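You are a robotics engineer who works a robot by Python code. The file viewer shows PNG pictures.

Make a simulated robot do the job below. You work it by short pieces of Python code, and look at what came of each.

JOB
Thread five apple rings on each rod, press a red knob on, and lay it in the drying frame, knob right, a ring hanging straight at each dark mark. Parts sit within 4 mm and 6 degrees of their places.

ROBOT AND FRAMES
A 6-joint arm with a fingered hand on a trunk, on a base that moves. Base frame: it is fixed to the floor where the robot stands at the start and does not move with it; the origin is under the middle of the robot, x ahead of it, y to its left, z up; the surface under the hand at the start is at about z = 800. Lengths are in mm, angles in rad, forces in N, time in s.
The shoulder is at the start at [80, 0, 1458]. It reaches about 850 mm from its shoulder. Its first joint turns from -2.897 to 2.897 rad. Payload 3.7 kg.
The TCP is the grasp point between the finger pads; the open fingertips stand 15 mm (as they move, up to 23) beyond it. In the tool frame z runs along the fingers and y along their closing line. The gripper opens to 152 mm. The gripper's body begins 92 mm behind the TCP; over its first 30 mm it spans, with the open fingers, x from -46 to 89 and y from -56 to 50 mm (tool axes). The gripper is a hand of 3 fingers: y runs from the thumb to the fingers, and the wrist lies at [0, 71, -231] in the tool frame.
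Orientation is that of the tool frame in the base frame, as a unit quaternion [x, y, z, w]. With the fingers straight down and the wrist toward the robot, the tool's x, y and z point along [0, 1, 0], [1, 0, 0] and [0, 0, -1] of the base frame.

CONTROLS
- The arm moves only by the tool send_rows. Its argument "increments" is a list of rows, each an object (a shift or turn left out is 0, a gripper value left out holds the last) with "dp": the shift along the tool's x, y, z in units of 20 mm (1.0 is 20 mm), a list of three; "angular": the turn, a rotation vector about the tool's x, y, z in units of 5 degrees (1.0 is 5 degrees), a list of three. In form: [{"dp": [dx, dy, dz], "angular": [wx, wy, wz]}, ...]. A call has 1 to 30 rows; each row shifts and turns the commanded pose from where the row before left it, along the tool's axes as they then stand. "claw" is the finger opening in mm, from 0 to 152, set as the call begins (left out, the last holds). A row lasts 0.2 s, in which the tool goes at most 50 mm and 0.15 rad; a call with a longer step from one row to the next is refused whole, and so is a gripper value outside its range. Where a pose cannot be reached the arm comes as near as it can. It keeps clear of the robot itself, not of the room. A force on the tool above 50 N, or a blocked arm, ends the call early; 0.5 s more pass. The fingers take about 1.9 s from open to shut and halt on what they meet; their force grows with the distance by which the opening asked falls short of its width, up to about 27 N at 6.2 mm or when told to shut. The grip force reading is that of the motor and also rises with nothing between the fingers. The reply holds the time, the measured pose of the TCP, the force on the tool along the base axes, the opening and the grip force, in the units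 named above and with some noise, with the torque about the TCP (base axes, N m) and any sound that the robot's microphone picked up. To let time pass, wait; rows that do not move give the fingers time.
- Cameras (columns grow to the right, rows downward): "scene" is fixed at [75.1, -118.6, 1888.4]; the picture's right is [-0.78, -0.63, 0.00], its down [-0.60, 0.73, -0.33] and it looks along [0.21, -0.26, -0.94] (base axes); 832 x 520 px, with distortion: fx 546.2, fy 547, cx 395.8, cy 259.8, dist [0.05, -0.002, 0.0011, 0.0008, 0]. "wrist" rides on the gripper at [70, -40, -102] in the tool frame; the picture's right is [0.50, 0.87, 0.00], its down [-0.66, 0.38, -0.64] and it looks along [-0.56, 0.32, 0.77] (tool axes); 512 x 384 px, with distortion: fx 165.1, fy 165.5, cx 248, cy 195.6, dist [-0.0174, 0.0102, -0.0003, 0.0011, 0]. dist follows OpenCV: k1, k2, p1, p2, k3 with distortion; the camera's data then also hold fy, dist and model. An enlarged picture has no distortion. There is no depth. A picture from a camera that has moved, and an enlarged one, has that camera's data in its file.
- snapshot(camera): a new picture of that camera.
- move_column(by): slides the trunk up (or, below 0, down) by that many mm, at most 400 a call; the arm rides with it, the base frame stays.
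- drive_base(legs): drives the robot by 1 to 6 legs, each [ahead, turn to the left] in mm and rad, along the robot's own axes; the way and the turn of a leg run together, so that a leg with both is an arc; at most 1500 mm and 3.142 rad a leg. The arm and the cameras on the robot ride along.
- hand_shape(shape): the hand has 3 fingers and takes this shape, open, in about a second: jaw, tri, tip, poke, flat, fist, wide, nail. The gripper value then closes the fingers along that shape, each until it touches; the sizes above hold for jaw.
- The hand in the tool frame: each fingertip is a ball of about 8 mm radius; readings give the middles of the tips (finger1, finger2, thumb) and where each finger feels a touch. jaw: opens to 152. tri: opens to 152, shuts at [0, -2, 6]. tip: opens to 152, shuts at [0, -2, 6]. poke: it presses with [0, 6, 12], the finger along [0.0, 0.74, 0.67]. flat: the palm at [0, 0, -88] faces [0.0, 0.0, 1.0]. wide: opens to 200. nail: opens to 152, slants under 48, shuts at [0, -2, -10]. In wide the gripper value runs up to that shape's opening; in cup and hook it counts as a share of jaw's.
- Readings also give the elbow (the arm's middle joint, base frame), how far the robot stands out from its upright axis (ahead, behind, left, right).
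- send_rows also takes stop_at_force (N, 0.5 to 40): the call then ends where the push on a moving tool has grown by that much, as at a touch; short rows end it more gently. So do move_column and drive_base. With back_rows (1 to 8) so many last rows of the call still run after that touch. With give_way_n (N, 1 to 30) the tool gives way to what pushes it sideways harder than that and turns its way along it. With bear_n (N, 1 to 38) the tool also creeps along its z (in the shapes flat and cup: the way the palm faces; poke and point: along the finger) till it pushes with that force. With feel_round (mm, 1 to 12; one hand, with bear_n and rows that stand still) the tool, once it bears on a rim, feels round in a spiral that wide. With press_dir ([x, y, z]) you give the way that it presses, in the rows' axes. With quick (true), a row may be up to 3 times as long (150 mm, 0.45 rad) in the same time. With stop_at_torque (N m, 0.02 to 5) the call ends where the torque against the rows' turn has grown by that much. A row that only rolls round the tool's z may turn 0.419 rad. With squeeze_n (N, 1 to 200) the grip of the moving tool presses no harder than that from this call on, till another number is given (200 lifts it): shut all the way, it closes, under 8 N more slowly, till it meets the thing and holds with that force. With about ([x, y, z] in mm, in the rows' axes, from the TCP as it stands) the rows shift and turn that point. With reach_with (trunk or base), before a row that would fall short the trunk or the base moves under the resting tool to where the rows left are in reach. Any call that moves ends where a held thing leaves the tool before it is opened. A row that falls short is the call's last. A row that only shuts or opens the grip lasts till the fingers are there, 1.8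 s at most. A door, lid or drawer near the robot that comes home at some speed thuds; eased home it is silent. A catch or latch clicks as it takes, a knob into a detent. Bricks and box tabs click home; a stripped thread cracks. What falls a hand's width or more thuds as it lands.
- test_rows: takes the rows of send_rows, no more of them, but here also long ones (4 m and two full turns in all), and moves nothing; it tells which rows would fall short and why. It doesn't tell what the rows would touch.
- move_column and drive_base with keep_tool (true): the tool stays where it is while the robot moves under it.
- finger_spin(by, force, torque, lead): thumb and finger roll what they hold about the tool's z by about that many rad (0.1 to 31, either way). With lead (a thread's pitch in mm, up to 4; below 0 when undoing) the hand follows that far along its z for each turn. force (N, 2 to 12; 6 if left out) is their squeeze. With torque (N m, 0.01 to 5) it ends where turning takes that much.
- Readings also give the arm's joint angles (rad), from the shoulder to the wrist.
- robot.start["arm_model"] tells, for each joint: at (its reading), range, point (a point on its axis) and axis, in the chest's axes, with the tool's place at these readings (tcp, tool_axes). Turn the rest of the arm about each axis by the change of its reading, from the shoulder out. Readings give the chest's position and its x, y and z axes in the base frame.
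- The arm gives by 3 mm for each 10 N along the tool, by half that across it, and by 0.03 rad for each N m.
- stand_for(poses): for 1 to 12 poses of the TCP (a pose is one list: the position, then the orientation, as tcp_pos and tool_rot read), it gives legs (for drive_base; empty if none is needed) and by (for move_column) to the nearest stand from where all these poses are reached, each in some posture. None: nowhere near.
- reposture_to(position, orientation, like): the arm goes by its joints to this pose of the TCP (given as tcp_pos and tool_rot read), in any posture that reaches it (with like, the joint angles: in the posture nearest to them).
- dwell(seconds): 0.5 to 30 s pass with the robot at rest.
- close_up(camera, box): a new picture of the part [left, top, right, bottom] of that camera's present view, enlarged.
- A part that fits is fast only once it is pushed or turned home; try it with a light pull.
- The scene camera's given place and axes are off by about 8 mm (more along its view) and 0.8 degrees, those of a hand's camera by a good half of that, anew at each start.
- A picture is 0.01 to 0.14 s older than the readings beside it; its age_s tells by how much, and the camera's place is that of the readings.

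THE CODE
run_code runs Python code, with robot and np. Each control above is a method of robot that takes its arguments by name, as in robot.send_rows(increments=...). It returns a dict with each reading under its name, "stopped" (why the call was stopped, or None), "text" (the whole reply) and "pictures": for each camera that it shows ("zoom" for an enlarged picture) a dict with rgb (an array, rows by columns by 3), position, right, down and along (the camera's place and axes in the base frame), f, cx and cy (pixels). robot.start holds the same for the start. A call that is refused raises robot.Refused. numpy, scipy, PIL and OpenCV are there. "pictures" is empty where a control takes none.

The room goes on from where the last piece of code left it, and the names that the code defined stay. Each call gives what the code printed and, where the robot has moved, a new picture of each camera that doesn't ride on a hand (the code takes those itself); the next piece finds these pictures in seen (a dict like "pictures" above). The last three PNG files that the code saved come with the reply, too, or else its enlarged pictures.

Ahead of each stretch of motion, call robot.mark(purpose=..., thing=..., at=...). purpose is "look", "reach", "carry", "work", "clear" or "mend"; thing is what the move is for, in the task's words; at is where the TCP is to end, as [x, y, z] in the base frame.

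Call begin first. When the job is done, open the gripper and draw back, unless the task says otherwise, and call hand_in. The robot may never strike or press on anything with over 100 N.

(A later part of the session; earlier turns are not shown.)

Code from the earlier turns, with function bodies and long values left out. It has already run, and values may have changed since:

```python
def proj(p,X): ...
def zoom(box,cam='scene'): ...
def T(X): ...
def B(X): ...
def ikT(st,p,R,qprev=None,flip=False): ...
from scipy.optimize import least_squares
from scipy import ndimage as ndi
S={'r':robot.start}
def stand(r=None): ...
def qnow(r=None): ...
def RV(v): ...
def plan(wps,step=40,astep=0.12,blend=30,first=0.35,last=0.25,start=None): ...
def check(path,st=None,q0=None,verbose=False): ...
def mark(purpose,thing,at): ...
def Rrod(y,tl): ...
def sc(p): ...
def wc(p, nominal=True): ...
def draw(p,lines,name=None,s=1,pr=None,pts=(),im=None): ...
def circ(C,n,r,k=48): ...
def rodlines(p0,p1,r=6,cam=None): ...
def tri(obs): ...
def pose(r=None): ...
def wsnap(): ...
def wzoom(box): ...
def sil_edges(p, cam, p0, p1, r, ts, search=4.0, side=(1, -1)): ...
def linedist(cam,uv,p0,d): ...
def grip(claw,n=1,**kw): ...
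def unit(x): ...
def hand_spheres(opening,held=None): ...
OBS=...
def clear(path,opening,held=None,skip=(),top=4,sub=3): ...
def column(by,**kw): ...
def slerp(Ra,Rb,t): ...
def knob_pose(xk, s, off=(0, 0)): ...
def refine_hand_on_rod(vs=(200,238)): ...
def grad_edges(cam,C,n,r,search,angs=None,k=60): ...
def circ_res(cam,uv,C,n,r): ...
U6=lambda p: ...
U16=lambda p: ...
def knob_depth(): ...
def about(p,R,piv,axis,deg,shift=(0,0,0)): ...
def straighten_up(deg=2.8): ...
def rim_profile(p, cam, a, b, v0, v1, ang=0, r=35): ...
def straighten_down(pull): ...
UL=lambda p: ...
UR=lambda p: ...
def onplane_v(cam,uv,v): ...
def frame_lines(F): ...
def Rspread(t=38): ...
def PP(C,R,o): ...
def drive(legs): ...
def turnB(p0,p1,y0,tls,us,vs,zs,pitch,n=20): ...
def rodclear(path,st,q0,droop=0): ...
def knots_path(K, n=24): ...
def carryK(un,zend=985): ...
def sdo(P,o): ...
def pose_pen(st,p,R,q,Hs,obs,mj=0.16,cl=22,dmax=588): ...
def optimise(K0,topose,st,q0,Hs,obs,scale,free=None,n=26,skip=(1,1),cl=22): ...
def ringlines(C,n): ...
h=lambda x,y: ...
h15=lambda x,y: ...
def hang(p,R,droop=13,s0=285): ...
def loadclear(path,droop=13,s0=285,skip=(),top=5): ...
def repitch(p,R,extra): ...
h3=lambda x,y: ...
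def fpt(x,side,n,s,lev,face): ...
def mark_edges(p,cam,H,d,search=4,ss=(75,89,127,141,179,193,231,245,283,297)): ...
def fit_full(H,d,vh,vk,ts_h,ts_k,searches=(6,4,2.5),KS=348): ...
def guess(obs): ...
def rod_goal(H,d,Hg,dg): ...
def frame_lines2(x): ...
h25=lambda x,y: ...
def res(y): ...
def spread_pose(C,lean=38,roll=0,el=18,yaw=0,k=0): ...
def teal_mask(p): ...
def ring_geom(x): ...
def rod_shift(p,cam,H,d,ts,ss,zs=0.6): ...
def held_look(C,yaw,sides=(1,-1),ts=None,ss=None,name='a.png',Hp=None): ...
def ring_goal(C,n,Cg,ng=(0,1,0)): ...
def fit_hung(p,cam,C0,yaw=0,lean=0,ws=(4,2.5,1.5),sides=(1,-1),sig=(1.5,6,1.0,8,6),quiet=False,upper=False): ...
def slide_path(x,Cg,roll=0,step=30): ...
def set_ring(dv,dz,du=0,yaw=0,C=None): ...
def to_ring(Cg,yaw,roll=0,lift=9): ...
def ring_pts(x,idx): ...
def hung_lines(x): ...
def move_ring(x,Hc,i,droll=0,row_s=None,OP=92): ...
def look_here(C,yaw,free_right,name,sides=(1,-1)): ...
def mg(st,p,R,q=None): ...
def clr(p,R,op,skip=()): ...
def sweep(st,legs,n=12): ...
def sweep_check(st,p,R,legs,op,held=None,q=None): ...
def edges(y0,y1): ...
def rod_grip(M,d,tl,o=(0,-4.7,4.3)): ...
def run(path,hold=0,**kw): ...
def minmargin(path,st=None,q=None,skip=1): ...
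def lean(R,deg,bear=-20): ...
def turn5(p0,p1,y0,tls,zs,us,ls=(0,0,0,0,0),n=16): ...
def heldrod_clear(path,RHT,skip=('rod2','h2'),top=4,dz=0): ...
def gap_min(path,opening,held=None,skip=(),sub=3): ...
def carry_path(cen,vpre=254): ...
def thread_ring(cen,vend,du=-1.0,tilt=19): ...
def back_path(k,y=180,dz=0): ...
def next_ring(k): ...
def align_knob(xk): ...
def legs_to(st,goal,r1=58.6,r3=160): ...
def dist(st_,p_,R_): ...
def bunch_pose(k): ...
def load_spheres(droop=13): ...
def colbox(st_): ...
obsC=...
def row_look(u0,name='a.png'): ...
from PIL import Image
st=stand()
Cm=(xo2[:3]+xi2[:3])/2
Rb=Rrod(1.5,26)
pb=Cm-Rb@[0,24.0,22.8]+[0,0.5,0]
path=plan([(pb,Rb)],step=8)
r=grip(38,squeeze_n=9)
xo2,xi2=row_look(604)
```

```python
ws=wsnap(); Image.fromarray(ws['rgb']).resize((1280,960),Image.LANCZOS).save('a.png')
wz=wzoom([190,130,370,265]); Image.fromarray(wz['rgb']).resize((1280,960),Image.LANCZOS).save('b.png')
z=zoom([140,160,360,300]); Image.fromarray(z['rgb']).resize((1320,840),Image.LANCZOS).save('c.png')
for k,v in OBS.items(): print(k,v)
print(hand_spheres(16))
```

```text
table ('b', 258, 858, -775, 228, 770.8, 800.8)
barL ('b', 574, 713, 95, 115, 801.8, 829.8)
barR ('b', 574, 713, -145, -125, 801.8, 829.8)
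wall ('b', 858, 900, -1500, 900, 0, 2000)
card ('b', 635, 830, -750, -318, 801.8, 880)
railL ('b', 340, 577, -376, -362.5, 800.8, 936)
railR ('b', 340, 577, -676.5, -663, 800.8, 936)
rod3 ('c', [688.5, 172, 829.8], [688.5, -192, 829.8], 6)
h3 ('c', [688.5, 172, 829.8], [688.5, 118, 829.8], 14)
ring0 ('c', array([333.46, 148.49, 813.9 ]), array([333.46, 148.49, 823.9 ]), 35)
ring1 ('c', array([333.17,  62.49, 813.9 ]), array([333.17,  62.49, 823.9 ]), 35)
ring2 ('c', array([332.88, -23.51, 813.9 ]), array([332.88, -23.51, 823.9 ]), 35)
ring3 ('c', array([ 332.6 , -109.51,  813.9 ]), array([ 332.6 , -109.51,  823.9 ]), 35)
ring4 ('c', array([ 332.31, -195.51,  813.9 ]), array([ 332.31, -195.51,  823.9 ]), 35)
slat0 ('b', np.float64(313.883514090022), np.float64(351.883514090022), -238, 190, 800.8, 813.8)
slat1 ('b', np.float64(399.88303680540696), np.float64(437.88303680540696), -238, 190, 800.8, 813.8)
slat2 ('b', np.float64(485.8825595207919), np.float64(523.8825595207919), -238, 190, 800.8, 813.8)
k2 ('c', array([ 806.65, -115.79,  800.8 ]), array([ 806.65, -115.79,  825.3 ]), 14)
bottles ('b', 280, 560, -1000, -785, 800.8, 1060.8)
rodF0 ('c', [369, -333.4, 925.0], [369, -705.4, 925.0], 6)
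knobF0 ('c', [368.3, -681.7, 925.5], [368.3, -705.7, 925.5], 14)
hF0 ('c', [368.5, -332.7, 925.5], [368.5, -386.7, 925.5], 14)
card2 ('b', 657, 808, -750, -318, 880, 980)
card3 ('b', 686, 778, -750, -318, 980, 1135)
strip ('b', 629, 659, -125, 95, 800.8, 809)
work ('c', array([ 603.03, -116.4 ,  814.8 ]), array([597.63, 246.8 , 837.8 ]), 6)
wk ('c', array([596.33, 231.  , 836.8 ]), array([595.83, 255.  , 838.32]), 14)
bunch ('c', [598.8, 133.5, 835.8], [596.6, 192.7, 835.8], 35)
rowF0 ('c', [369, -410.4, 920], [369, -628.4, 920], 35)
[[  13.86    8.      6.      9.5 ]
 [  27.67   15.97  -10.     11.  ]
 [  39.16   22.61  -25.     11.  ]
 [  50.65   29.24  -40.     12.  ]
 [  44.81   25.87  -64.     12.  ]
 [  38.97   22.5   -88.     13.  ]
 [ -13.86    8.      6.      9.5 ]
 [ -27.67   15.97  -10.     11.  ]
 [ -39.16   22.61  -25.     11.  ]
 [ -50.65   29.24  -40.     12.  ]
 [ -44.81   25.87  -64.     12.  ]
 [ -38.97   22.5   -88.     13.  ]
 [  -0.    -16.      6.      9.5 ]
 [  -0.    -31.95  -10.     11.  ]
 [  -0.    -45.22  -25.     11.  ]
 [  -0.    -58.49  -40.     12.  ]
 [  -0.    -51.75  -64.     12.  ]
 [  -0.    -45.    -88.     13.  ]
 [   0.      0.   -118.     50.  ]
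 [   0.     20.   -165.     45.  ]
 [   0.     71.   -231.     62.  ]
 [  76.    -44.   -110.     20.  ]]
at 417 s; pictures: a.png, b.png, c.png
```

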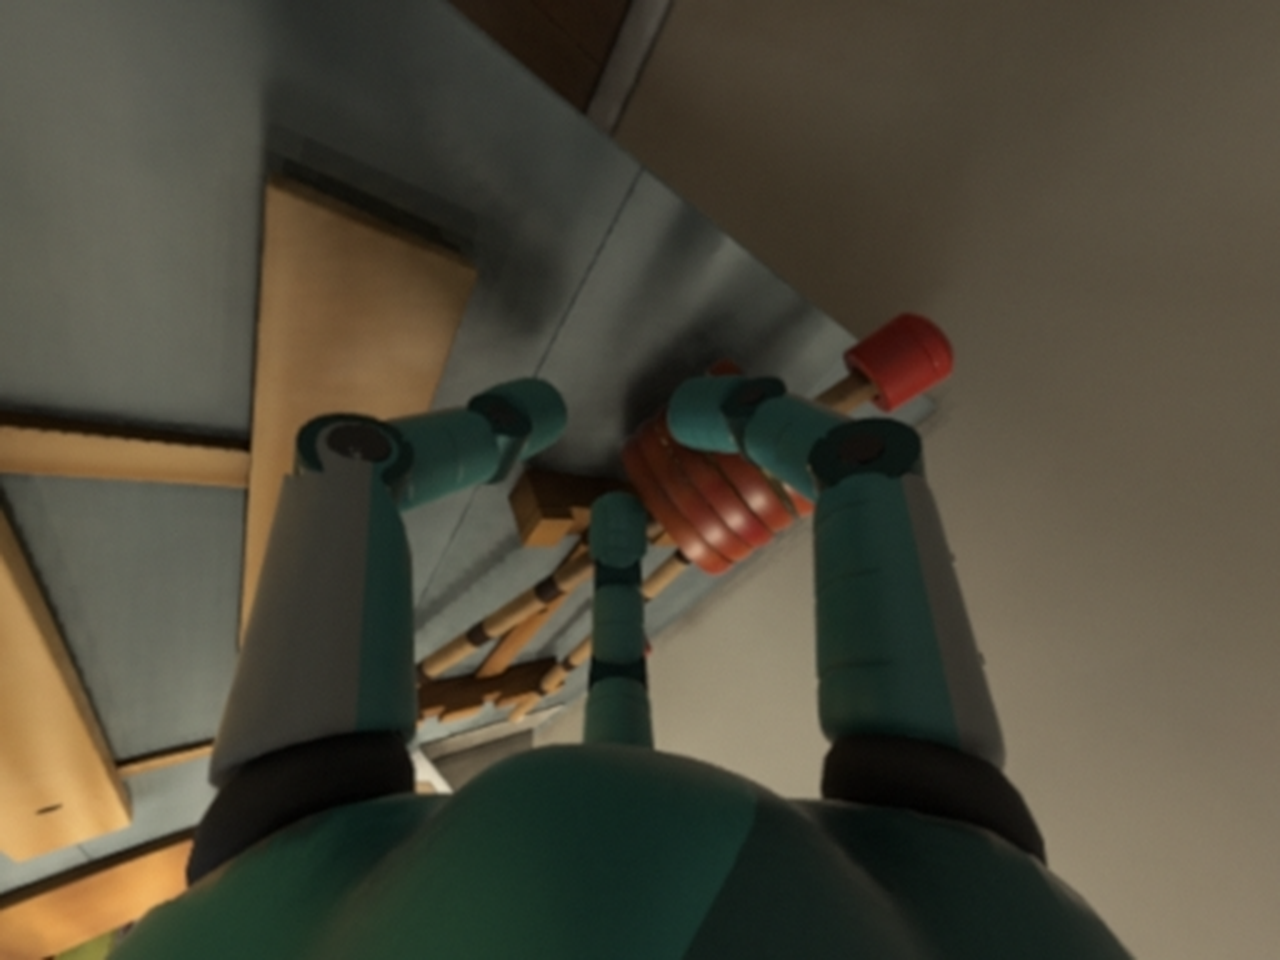

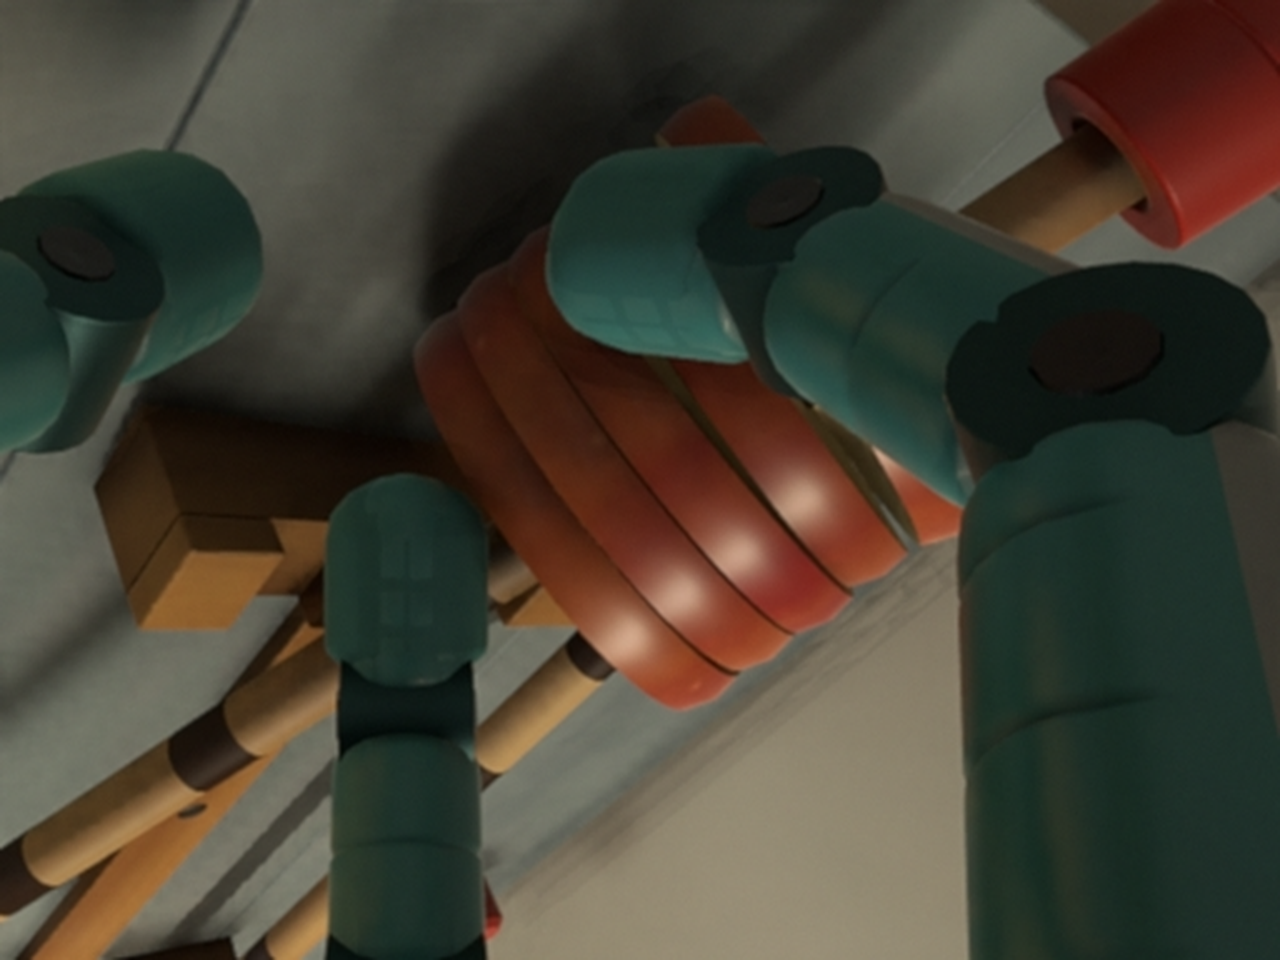

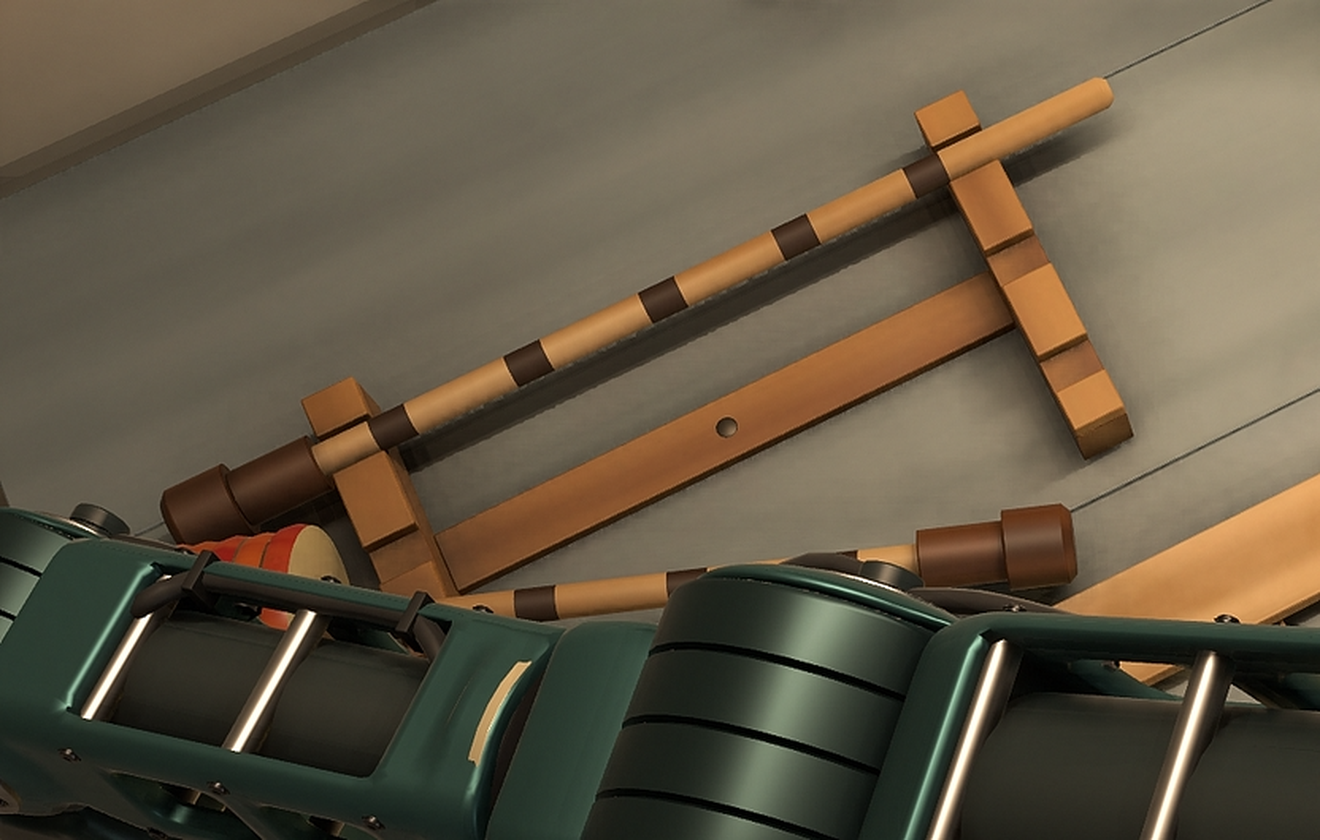

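```python
cz=sc(z); cw=wc(wz)
kz=z['rgb'].shape[1]/1320; kw=wz['rgb'].shape[1]/1280
print(z['rgb'].shape,wz['rgb'].shape)
m3=tri([(cz,np.array([535,604])*kz),(cw,np.array([212,745])*kw)]); print(m3)
```

```text
(518, 832, 3) (384, 512, 3)
(array([597.62,  70.38, 835.59]), array([0.91, 0.91]))
at 417 s; pictures: none, as the robot has not moved
```

```python
H,d=guess([(cz,np.array([535,604])*kz,186),(cw,np.array([212,745])*kw,186),(cz,np.array([1072,540])*kz,0),(cw,np.array([1112,172])*kw,349),(cw,np.array([5,885])*kw,141)])
print(H,d)
```

```text
guess [      496.99        -1.9        854.96  77171364.45 -31639734.61] [  92.9 -129.    22.9  -17.2 -153.1  125.4 -224.4  148.7   55.9  -45.2]
[496.99  -1.9  854.96] [ 0.93 -0.   -0.38]
at 417 s; pictures: none, as the robot has not moved
```

```python
def guess2(obs,H0,d0):
    def f(x):
        d=unit([x[3],np.sign(d0[1]),x[4]]); return np.concatenate([proj(c,B(x[:3]+d*s_))[0]-uv for c,uv,s_ in obs])
    s=least_squares(f,[*H0,d0[0]/abs(d0[1]),d0[2]/abs(d0[1])]); print('  guess',s.x.round(3),s.fun.round(1)); return s.x[:3],unit([s.x[3],np.sign(d0[1]),s.x[4]])
H,d=guess2([(cz,np.array([535,604])*kz,186),(cw,np.array([212,745])*kw,186),(cz,np.array([1072,540])*kz,0),(cw,np.array([1112,172])*kw,349),(cw,np.array([5,885])*kw,141)],[540,-105,815],[0.32,0.94,0.08])
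H,d=fit_full(H,d,(wz,cw),(wz,cw),np.r_[144:176:3,196:212:3],np.arange(325,345,2.),searches=(3,2),KS=349)
print(H,d,H+d*186,H+d*277,H+d*349,np.degrees(np.arctan2(d[0],d[1])),np.degrees(np.arcsin(d[2])))
draw(z,rodlines(H,H+d*364,6,cz)+[circ(H,d,14),circ(H+d*54,d,11)],'b.png',1.6)
yw=np.degrees(np.arctan2(d[0],d[1]))
xi2=fit_hung(wz,cw,[622,142,835.8],yaw=-15,sig=(6,6,0.5,10,6),ws=(6,4,2,1.5),sides=(-1,1),upper=True)
draw(wz,rodlines(H,H+d*364,6,cw)+hung_lines(xi2),'a.png',2.5)
```

```text
guess [ 530.93 -105.24  827.53    0.38    0.06] [ 1.6 -2.7 -4.3  6.2  2.7  4.   0.7 -3.   7.2 -3.3]
  n 34 18 0 49 inl 0.55 H [ 537.35 -105.28  822.96] d [0.35 0.93 0.06] knob -0.0
  n 33 16 15 49 inl 0.66 H [ 538.07 -107.17  822.19] d [0.35 0.94 0.06] knob 1.1
[ 538.07 -107.17  822.19] [0.35 0.94 0.06] [602.58  66.93 833.41] [634.14 152.1  838.91] [659.11 219.49 843.25] 20.33135543549405 3.459784242154036
  ring [631.5 138.3 835.9] yaw 5.7 lean 2.2 n 26 inl 0.68
at 417 s; pictures: b.png, a.png
```

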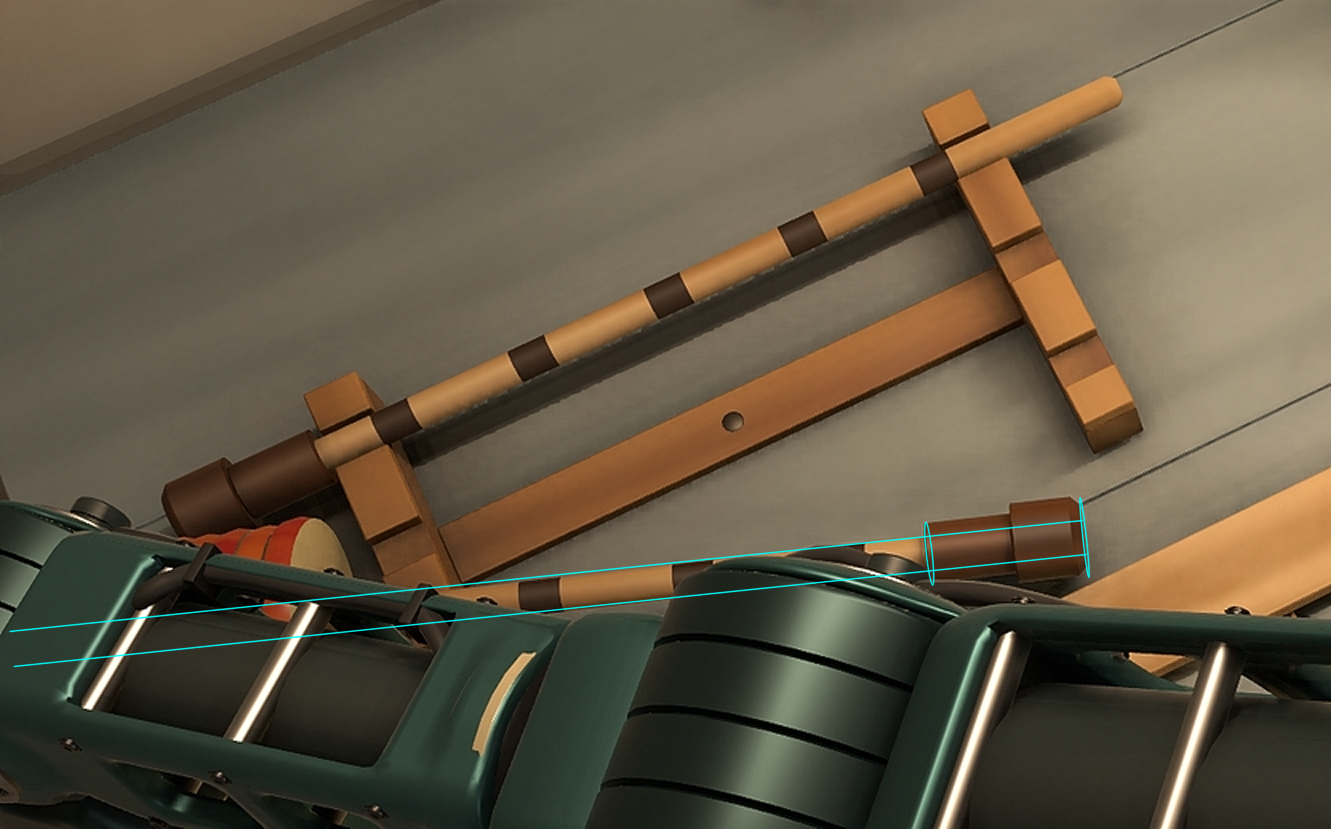

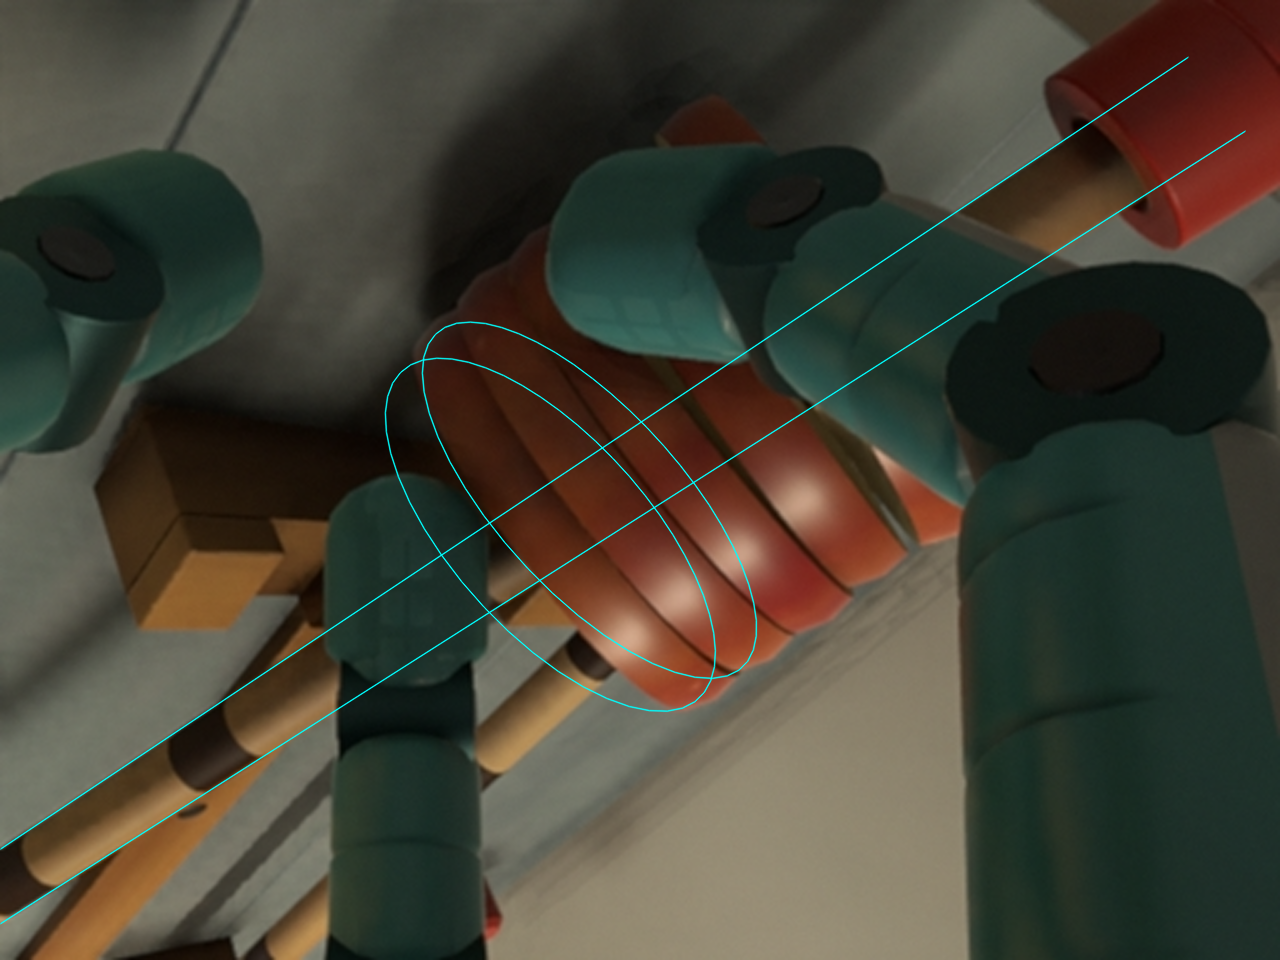

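```python
H2,d2=H.copy(),d.copy()
OBS['work']=('c',H2,H2+d2*364,6); OBS['wk']=('c',H2+d2*349,H2+d2*373,14)
OBS['bunch']=('c',np.r_[(H2+d2*256)[:2],835.8],np.r_[(H2+d2*306)[:2],835.8],37)
st=stand(); print(st)
for s_ in (186,188):
  for tl in (0,5,10,15,20):
    pg,Rg=rod_grip(H2+d2*s_,d2,tl)
    print(s_,tl,pg,dist(st,pg,Rg),mg(st,pg,Rg,qnow()),clr(pg,Rg,36,skip=('work',)),clr(pg,Rg,16,skip=('work',)), np.degrees(ikT(st,pg,Rg,qnow())).round() if mg(st,pg,Rg,qnow()) else None)
# end pose in the frame
for tl in (-15,0,15):
    pe,Re=rod_grip(np.array([456.6,-520.5,925]),np.array([0,1.,0]),tl)
    print(pe,Re[:,1],dist(st,pe,Re),mg(st,pe,Re,qnow()),clr(pe,Re,42))
print(rod_grip(H2+d2*187,d2,10)[1], Rb)
```

```text
(np.float64(98.171664022744), np.float64(-221.10127630342947), np.float64(-0.06451431109218911), np.float64(1373.6999999999998))
186 0 [598.08  68.32 837.71] 556 0.77 (-6, 'barL') (1, 'barL') [ -45.   30.   61.  -35.  -71. -112.]
186 5 [598.44  68.16 838.1 ] 561 0.76 (-5, 'barL') (2, 'barL') [ -43.   32.   59.  -30.  -71. -115.]
186 10 [598.84  67.99 838.46] 568 0.76 (-3, 'barL') (2, 'barL') [ -41.   35.   55.  -24.  -71. -118.]
186 15 [599.26  67.81 838.77] 577 0.77 (-2, 'barL') (3, 'barL') [ -38.   38.   50.  -19.  -71. -120.]
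186 20 [599.7   67.63 839.05] 588 0.71 (0, 'barL') (4, 'barL') [ -36.   42.   42.  -15.  -70. -123.]
188 0 [598.78  70.19 837.83] 557 0.77 (-6, 'barL') (0, 'barL') [ -45.   30.   61.  -35.  -71. -111.]
188 5 [599.14  70.03 838.22] 562 0.77 (-5, 'barL') (0, 'barL') [ -43.   33.   58.  -30.  -71. -115.]
188 10 [599.53  69.86 838.58] 570 0.76 (-3, 'barL') (1, 'barL') [ -41.   35.   54.  -24.  -71. -118.]
188 15 [599.95  69.69 838.9 ] 579 0.77 (-1, 'barL') (1, 'barL') [ -39.   38.   49.  -20.  -71. -120.]
188 20 [600.39  69.5  839.17] 590 0.69 (0, 'barL') (2, 'barL') [ -37.   42.   41.  -15.  -69. -123.]
[ 450.95 -520.5   927.94] [-0.97  0.   -0.26] 408 0.49 (10, 'rowF0')
[ 451.9 -520.5  929.3] [-1.  0.  0.] 417 0.34 (18, 'rowF0')
[ 453.17 -520.5   930.37] [-0.97  0.    0.26] 446 0.21 (25, 'rowF0')
[[-0.35 -0.93 -0.14]
 [-0.94  0.33  0.12]
 [-0.06  0.17 -0.98]] [[-0.03  0.9   0.44]
 [ 1.    0.02  0.01]
 [ 0.    0.44 -0.9 ]]
at 417 s; pictures: none, as the robot has not moved
```

```python
for s_ in (184,187):
  for tl in (0,5,10,15,20,25):
    pg,Rg=rod_grip(H2+d2*s_,-d2,tl)
    print(s_,tl,pg,dist(st,pg,Rg),mg(st,pg,Rg,qnow()),clr(pg,Rg,36,skip=('work',)),clr(pg,Rg,16,skip=('work',)), np.degrees(ikT(st,pg,Rg,qnow())).round() if mg(st,pg,Rg,qnow()) else None)
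for tl in (-15,0,15):
    pe,Re=rod_grip(np.array([456.6,-520.5,925]),np.array([0,1.,0]),tl)
    print(pe,Re[:,0],np.degrees(ikT(st,pe,Re,qnow())).round())
print(obsC)
```

```text
184 0 [606.21  63.18 837.59] 630 None (6, 'barL') (12, 'barL') None
184 5 [605.83  63.29 837.98] 615 None (6, 'barL') (12, 'barL') None
184 10 [605.42  63.42 838.34] 601 0.36 (7, 'barL') (12, 'barL') [-34.  47.  30.  25. -95.  48.]
184 15 [604.99  63.56 838.65] 588 0.32 (8, 'barL') (11, 'barL') [-36.  42.  42.  22. -97.  52.]
184 20 [604.53  63.71 838.93] 577 0.32 (8, 'barL') (10, 'barL') [-38.  38.  50.  18. -96.  55.]
184 25 [604.05  63.87 839.17] 568 0.34 (7, 'barL') (9, 'barL') [-40.  35.  55.  14. -95.  57.]
187 0 [607.25  65.99 837.77] 632 None (3, 'barL') (9, 'barL') None
187 5 [606.87  66.1  838.16] 617 None (4, 'barL') (9, 'barL') None
187 10 [606.46  66.23 838.52] 603 0.38 (4, 'barL') (10, 'barL') [-34.  49.  27.  25. -93.  48.]
187 15 [606.03  66.37 838.83] 590 0.33 (5, 'barL') (9, 'barL') [-36.  42.  41.  22. -96.  52.]
187 20 [605.57  66.52 839.11] 579 0.33 (5, 'barL') (7, 'barL') [-38.  38.  49.  18. -96.  55.]
187 25 [605.1   66.68 839.35] 570 0.35 (4, 'barL') (6, 'barL') [-40.  35.  54.  14. -95.  57.]
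[ 450.95 -520.5   927.94] [-0. -1.  0.] [ 60.   8. 110.  47. -87. 128.]
[ 451.9 -520.5  929.3] [-0. -1.  0.] [ 52.  14. 108.  32. -95. 135.]
[ 453.17 -520.5   930.37] [-0. -1.  0.] [  44.   21.  100.   19. -103.  139.]
[('b', 258, 858, -775, 228, 770.8, 800.8), ('b', 574, 713, 95, 115, 801.8, 829.8), ('b', 574, 713, -145, -125, 801.8, 829.8), ('b', 858, 900, -1500, 900, 0, 2000), ('b', 635, 830, -750, -318, 801.8, 880), ('b', 657, 808, -750, -318, 880, 980), ('b', 686, 778, -750, -318, 980, 1135), ('b', 340, 577, -376, -362.5, 800.8, 936), ('b', 340, 577, -676.5, -663, 800.8, 936), ('c', [688.5, 172, 829.8], [688.5, -192, 829.8], 6), ('c', [688.5, 172, 829.8], [688.5, 118, 829.8], 14), ('c', [369, -410.4, 920], [369, -628.4, 920], 35), ('c', [368.5, -332.7, 925.5], [368.5, -386.7, 925.5], 14), ('c', [368.3, -681.7, 925.5], [368.3, -705.7, 925.5], 14), ('b', 280, 560, -1000, -785, 800.8, 1060.8), ('b', np.float64(-92.97123279930116), np.float64(122.02876720069884), np.float64(-330.72208393251583), np.float64(-110.72208393251586), 300, 1400)]
at 417 s; pictures: none, as the robot has not moved
```

```python
SG=187
pg,Rg=rod_grip(H2+d2*SG,-d2,18); ph=pg-Rg[:,2]*24
p,R=pose()
path=plan([(p+[-10,-8,22],slerp(R,Rg,0.15)),(ph+[-4,25,8],slerp(R,Rg,0.8)),(ph,Rg)],step=30,blend=20)
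check(path); clear(path,40,top=6)
print([np.round(x[0]) for x in path])
```

```text
rows 7 margin 0.22 at (7, [-38, 37, 56, 20, -103, 57]) elbow z 1124 min elbow bend 0.49 max dq 0.18 end q [ -38.   37.   56.   20. -103.   57.]
  clear [('bunch', (-2.5, 0, 6)), ('slat2', (12.6, 0, 13)), ('barL', (12.7, 5, 12)), ('work', (13.6, 6, 0)), ('table', (17.6, 0, 12)), ('strip', (44.0, 6, 0))]
[array([574., 163., 846.]), array([571., 160., 853.]), array([567., 151., 866.]), array([577., 129., 868.]), array([588., 106., 869.]), array([595.,  87., 868.]), array([597.,  74., 864.]), array([598.,  68., 862.])]
at 417 s; pictures: none, as the robot has not moved
```

```python
mark('mend','rod with its five apple rings',pg)
r=run(path,hold=1,claw=38.)
ws=wsnap(); Image.fromarray(ws['rgb']).resize((1280,960),Image.LANCZOS).save('b.png')
wz=wzoom([150,60,400,248]); cw=wc(wz)
draw(wz,rodlines(H2,H2+d2*364,6,cw),'a.png',2.5)
```

```text
t 419.1 p [598.69  67.93 861.53] z [ 0.31 -0.06 -0.95] y [ 0.89 -0.35  0.31] F [ 0.23  0.97 -0.1 ] M [-0.02  0.01  0.04] gap 39.0 grip 0.0 stopped None
   err [ 1.04  0.54 -0.75] [-0.31  0.01  0.05]
at 419 s; pictures: scene, b.png, a.png
```

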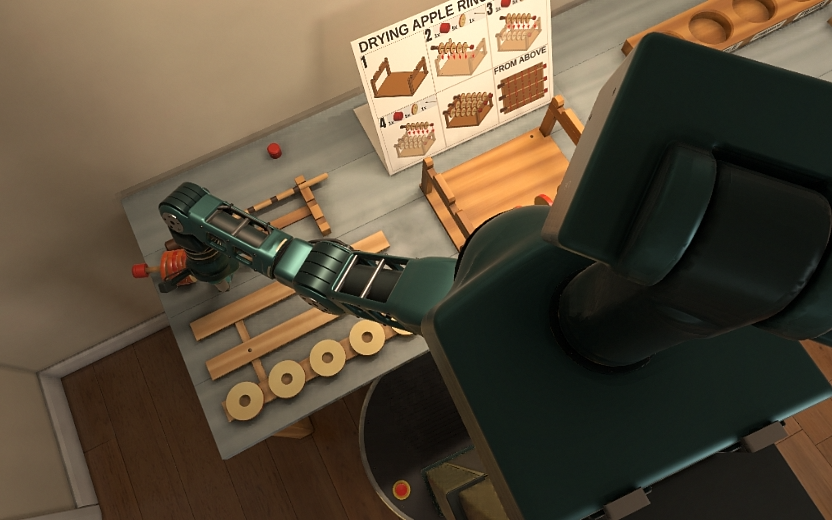

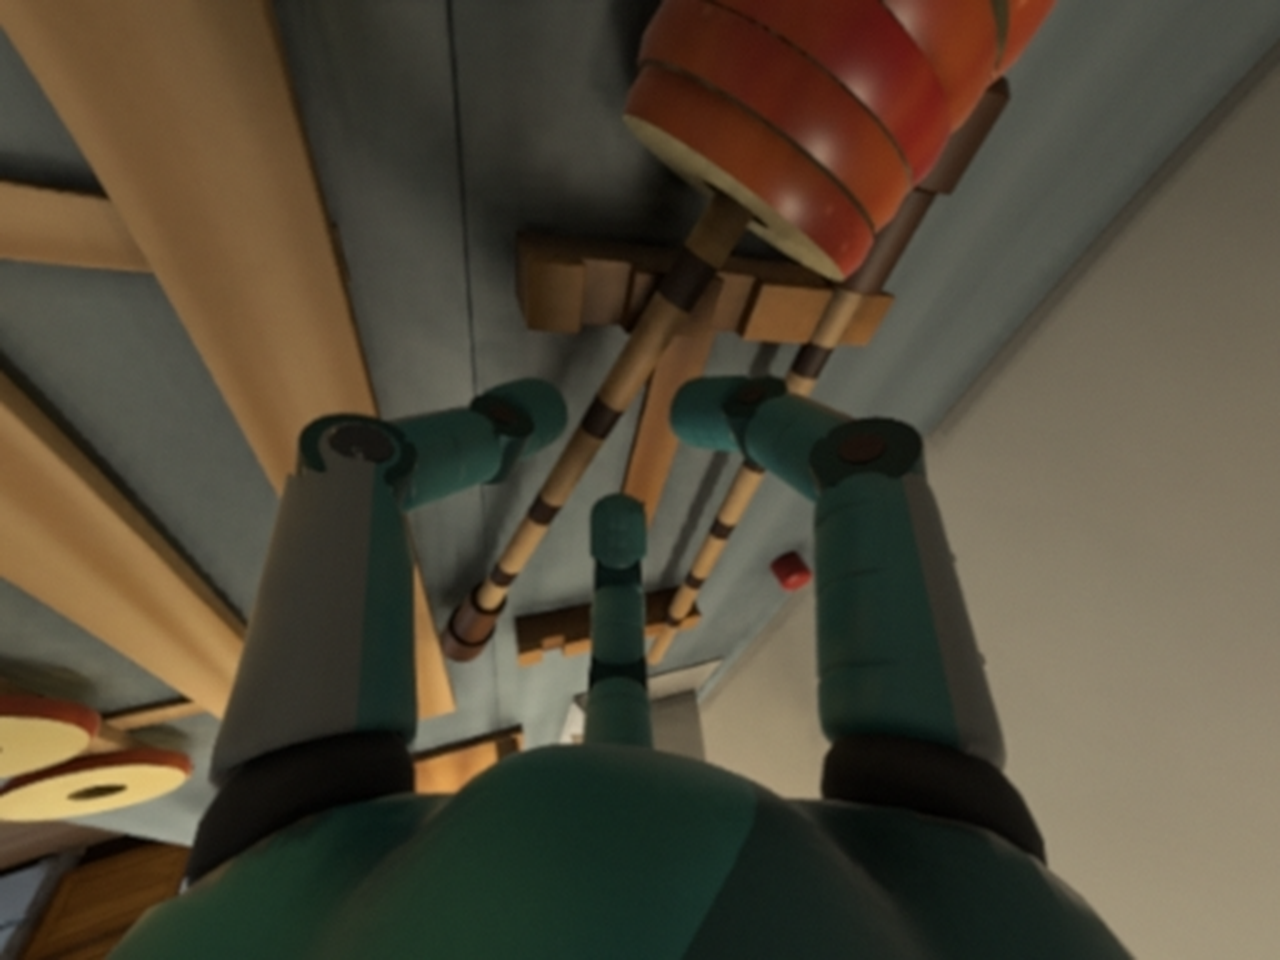

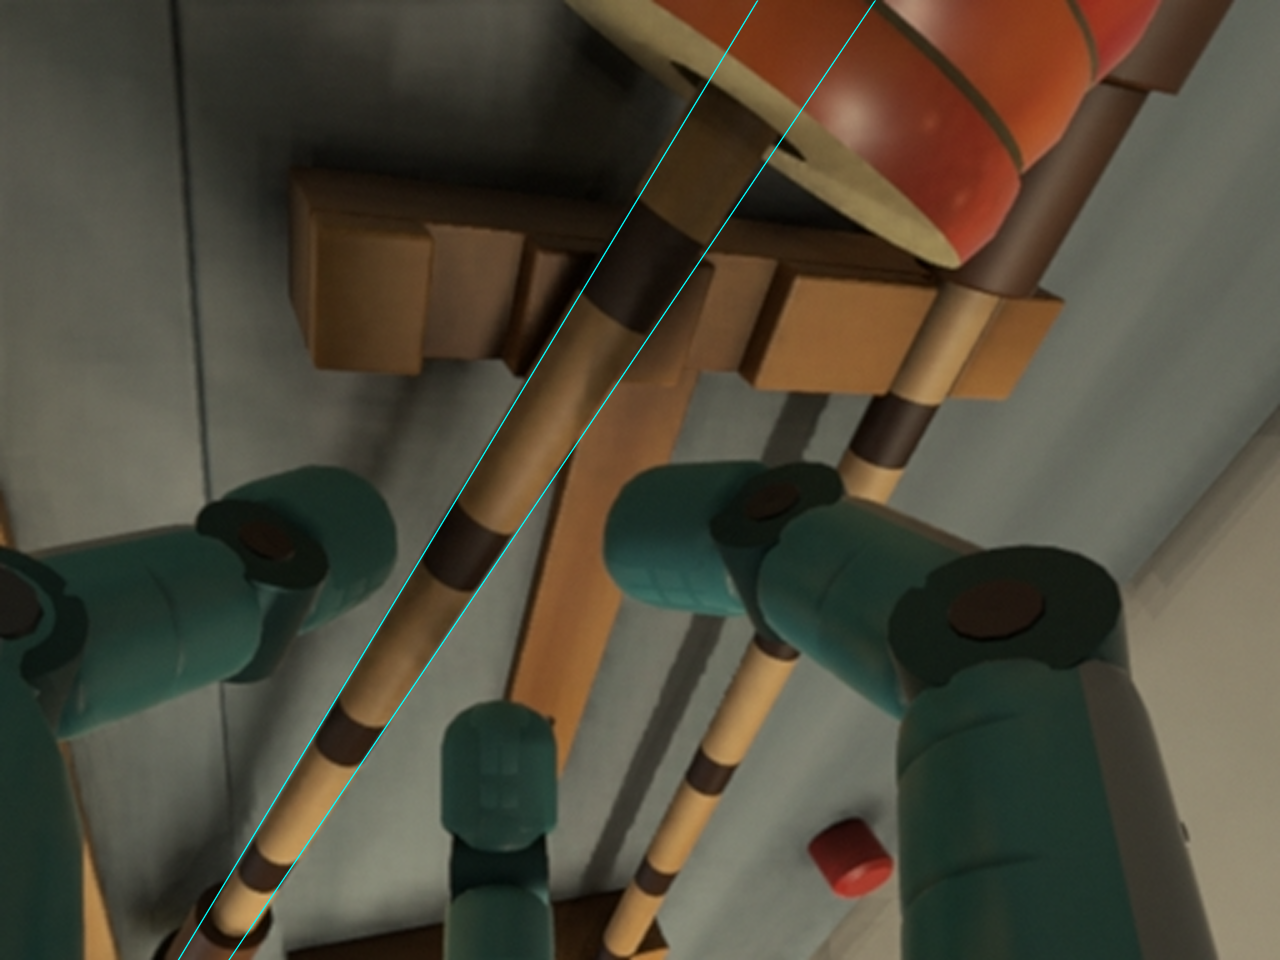

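```python
def rod5(views,H,d,ts,ss,sig=(3,3,1.5,0.02,0.02),s0=187,searches=(3,2),quiet=False):
    H=np.array(H,float); M0=H+d*s0; d0=d.copy(); e1=unit(np.cross(d,[0,0,1])); e2=np.cross(d,e1); x=np.zeros(5)
    def g(x):
        dn=unit(d0+e1*x[3]+e2*x[4]); return M0+x[:3]-dn*s0,dn
    for se in searches:
        H,d=g(x); D=[]
        for p_,c_ in views:
            tm=teal_mask(p_); E=sil_edges(p_,c_,H,H+d*100,6,ts,min(se,2.5)); E=E[~ndi.binary_dilation(tm,iterations=2)[E[:,1].astype(int),E[:,0].astype(int)]] if len(E) else E
            D.append((c_,T(c_['position']),E,mark_edges(p_,c_,H,d,se,ss)))
        def f(x):
            Hn,dn=g(x); r=[x/sig]
            for c_,o,E,Mk in D:
                if len(E): r.append((linedist(c_,E,Hn,dn)-6)/0.25)
                mm=[]
                for s_,a,uv in Mk:
                    C=Hn+dn*s_; w=unit((o-C)-((o-C)@dn)*dn); X=C+6*(RV(dn*np.radians(a))@w); u2=proj(c_,B(np.array([X,X+dn]))); t=u2[1]-u2[0]; mm.append((uv-u2[0])@t/(t@t)/0.25)
                r.append(np.array(mm))
            return np.concatenate(r)
        s=least_squares(f,x,loss='cauchy',x_scale=[1,1,1,.005,.005]); x=s.x
    H,d=g(x); p,R=pose()
    if not quiet: print('  rod H',H.round(1),'d',d.round(3),'M',(H+d*s0).round(1),'n',[(len(a[2]),len(a[3])) for a in D],'inl',np.mean(np.abs(s.fun)<1.5).round(2),'| in tool',(R.T@(H+d*s0-p)).round(1),(R.T@d).round(3))
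    return H,d
TS=np.r_[60:72:4,92:124:3,144:176:3,196:228:3,248:254:3]; SS=(75,89,127,141,179,193,231,245)
H3,d3=rod5([(wz,cw)],H2,d2,TS,SS)
draw(wz,rodlines(H3,H3+d3*364,6,cw),'a.png',2.5)
print(H3+d3*226)
```

```text
rod H [ 539.9 -106.9  821.7] d [0.33 0.94 0.07] M [602.5  68.9 834.3] n [(75, 40)] inl 0.94 | in tool [ 0.7 -5.4 27. ] [ 1.   -0.01 -0.01]
[615.52 105.54 836.89]
at 419 s; pictures: a.png
```

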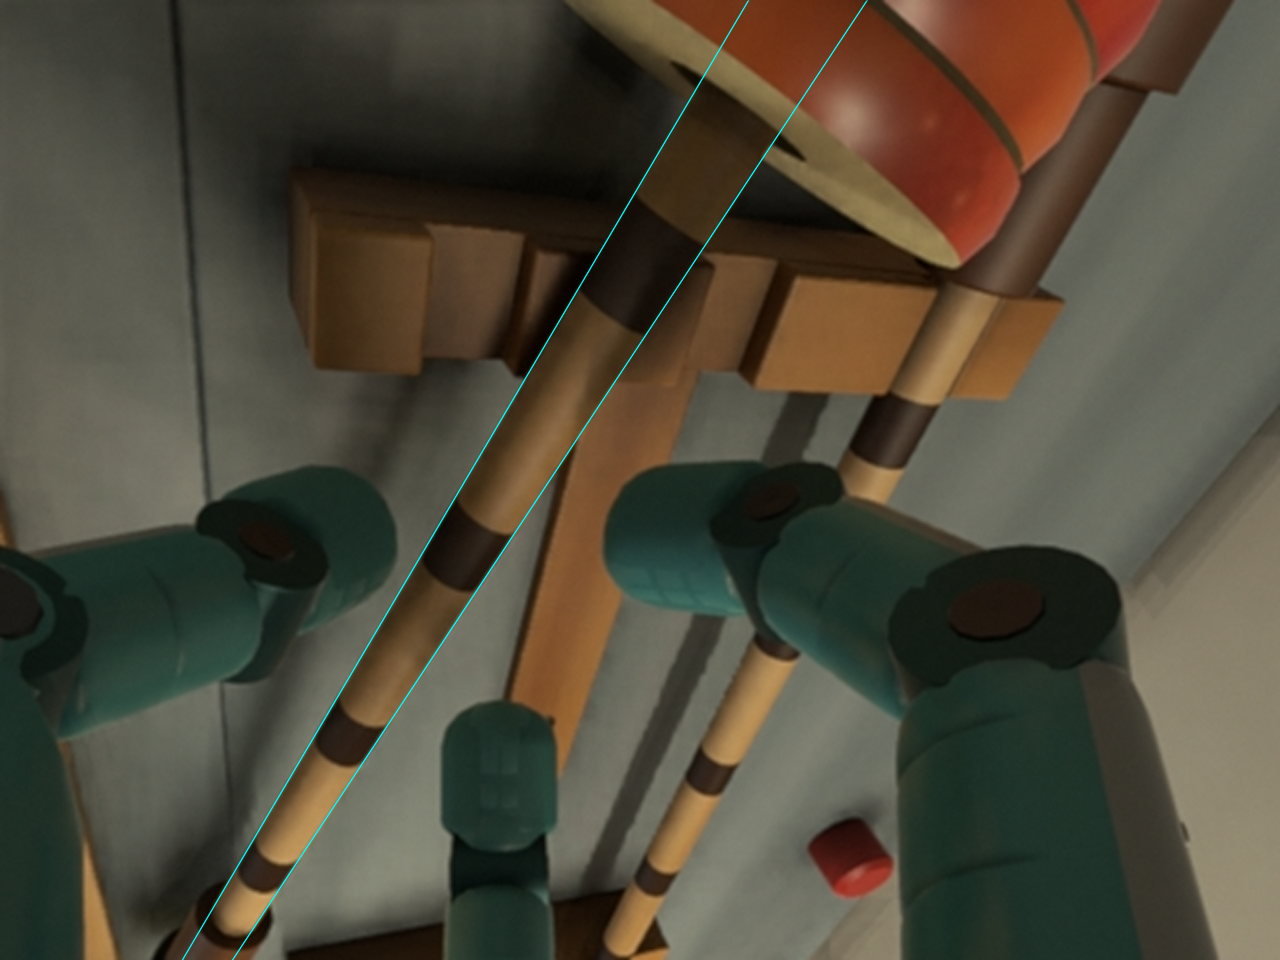

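```python
H2,d2=H3,d3; SG=189
pg,Rg=rod_grip(H2+d2*SG,-d2,18,o=(0,-4.7,2.6)); print(pg,clr(pg,Rg,34,skip=('work',)),dist(stand(),pg,Rg))
mark('reach','rod with its five apple rings',pg)
path=plan([(pg,Rg)],step=14); check(path)
r=run(path,hold=1,claw=34.,stop_at_force=4)
if not r['stopped']:
    wz=wzoom([150,60,400,248]); cw=wc(wz)
    H3,d3=rod5([(wz,cw)],H2,d2,TS,SS,s0=SG)
    draw(wz,rodlines(H3,H3+d3*364,6,cw),'a.png',2.5)
```

```text
[606.51  69.28 838.31] (3, 'barL') 584
rows 4 margin 0.24 at (1, [-38, 38, 53, 20, -101, 56]) elbow z 1125 min elbow bend 0.79 max dq 0.06 end q [-38.  40.  45.  20. -96.  53.]
t 420.6 p [606.15  69.09 838.13] z [ 0.32 -0.04 -0.95] y [ 0.89 -0.34  0.31] F [-0.17  0.14 -0.4 ] M [0.   0.   0.02] gap 33.3 grip 0.0 stopped None
   err [-1.02 -0.54 -0.52] [ 0.06 -0.3  -0.17]
  rod H [ 540.3 -106.5  822. ] d [0.34 0.94 0.06] M [603.8  71.1 834.1] n [(65, 32)] inl 0.96 | in tool [ 0.8 -4.   3. ] [ 1.   -0.    0.01]
at 421 s; pictures: scene, a.png
```

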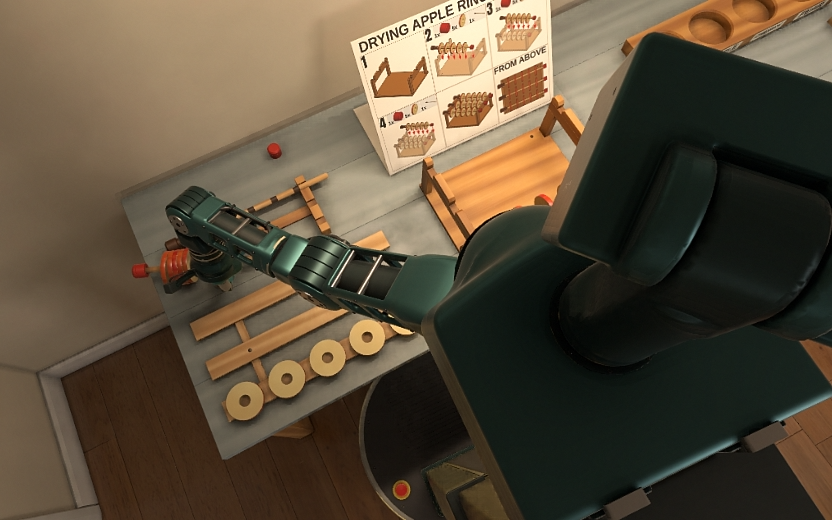

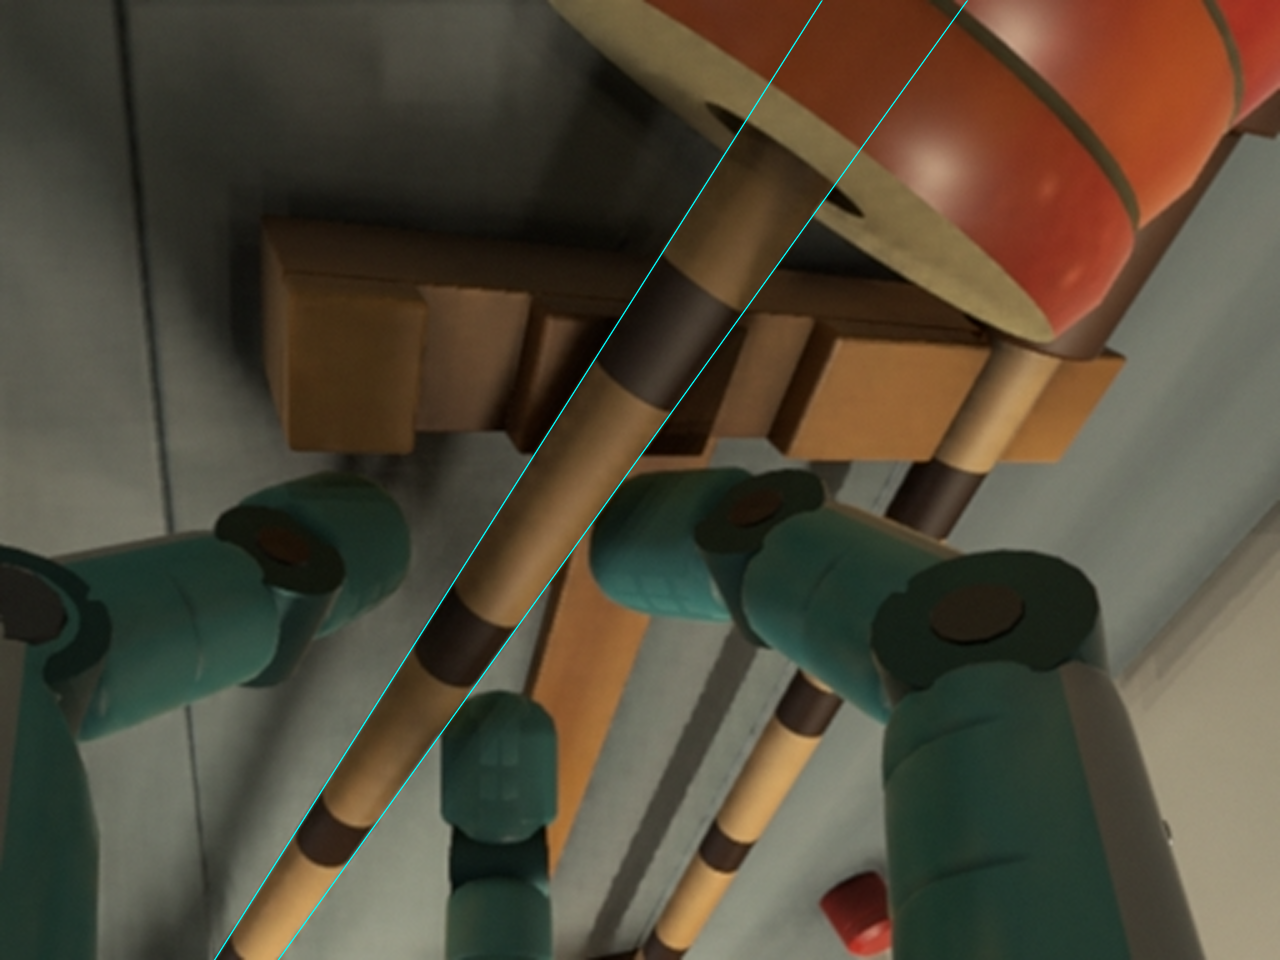

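```python
r=grip(13,squeeze_n=20)
wz=wzoom([150,60,400,248]); cw=wc(wz)
H3,d3=rod5([(wz,cw)],H3,d3,TS,SS,s0=SG)
draw(wz,rodlines(H3,H3+d3*364,6,cw),'a.png',2.5)
```

```text
t 421.9 p [605.95  68.99 837.97] z [ 0.32 -0.04 -0.95] y [ 0.89 -0.34  0.31] F [ 0.3  -0.96 -0.3 ] M [ 0.01  0.02 -0.01] gap 15.6 grip 4.7 stopped None
   mean force: [-0.14, -0.04, -0.11]
   tips [[5.2, 3.2, 1.6], [-6.2, 2.9, 2.0], [-0.7, -8.0, 1.7]]
  rod H [523.4 -98.2 841.4] d [0.4  0.92 0.  ] M [598.8  75.1 842.1] n [(33, 15)] inl 0.43 | in tool [ 3.6 -7.1 -6.5] [1.   0.04 0.08]
at 422 s; pictures: scene, a.png
```

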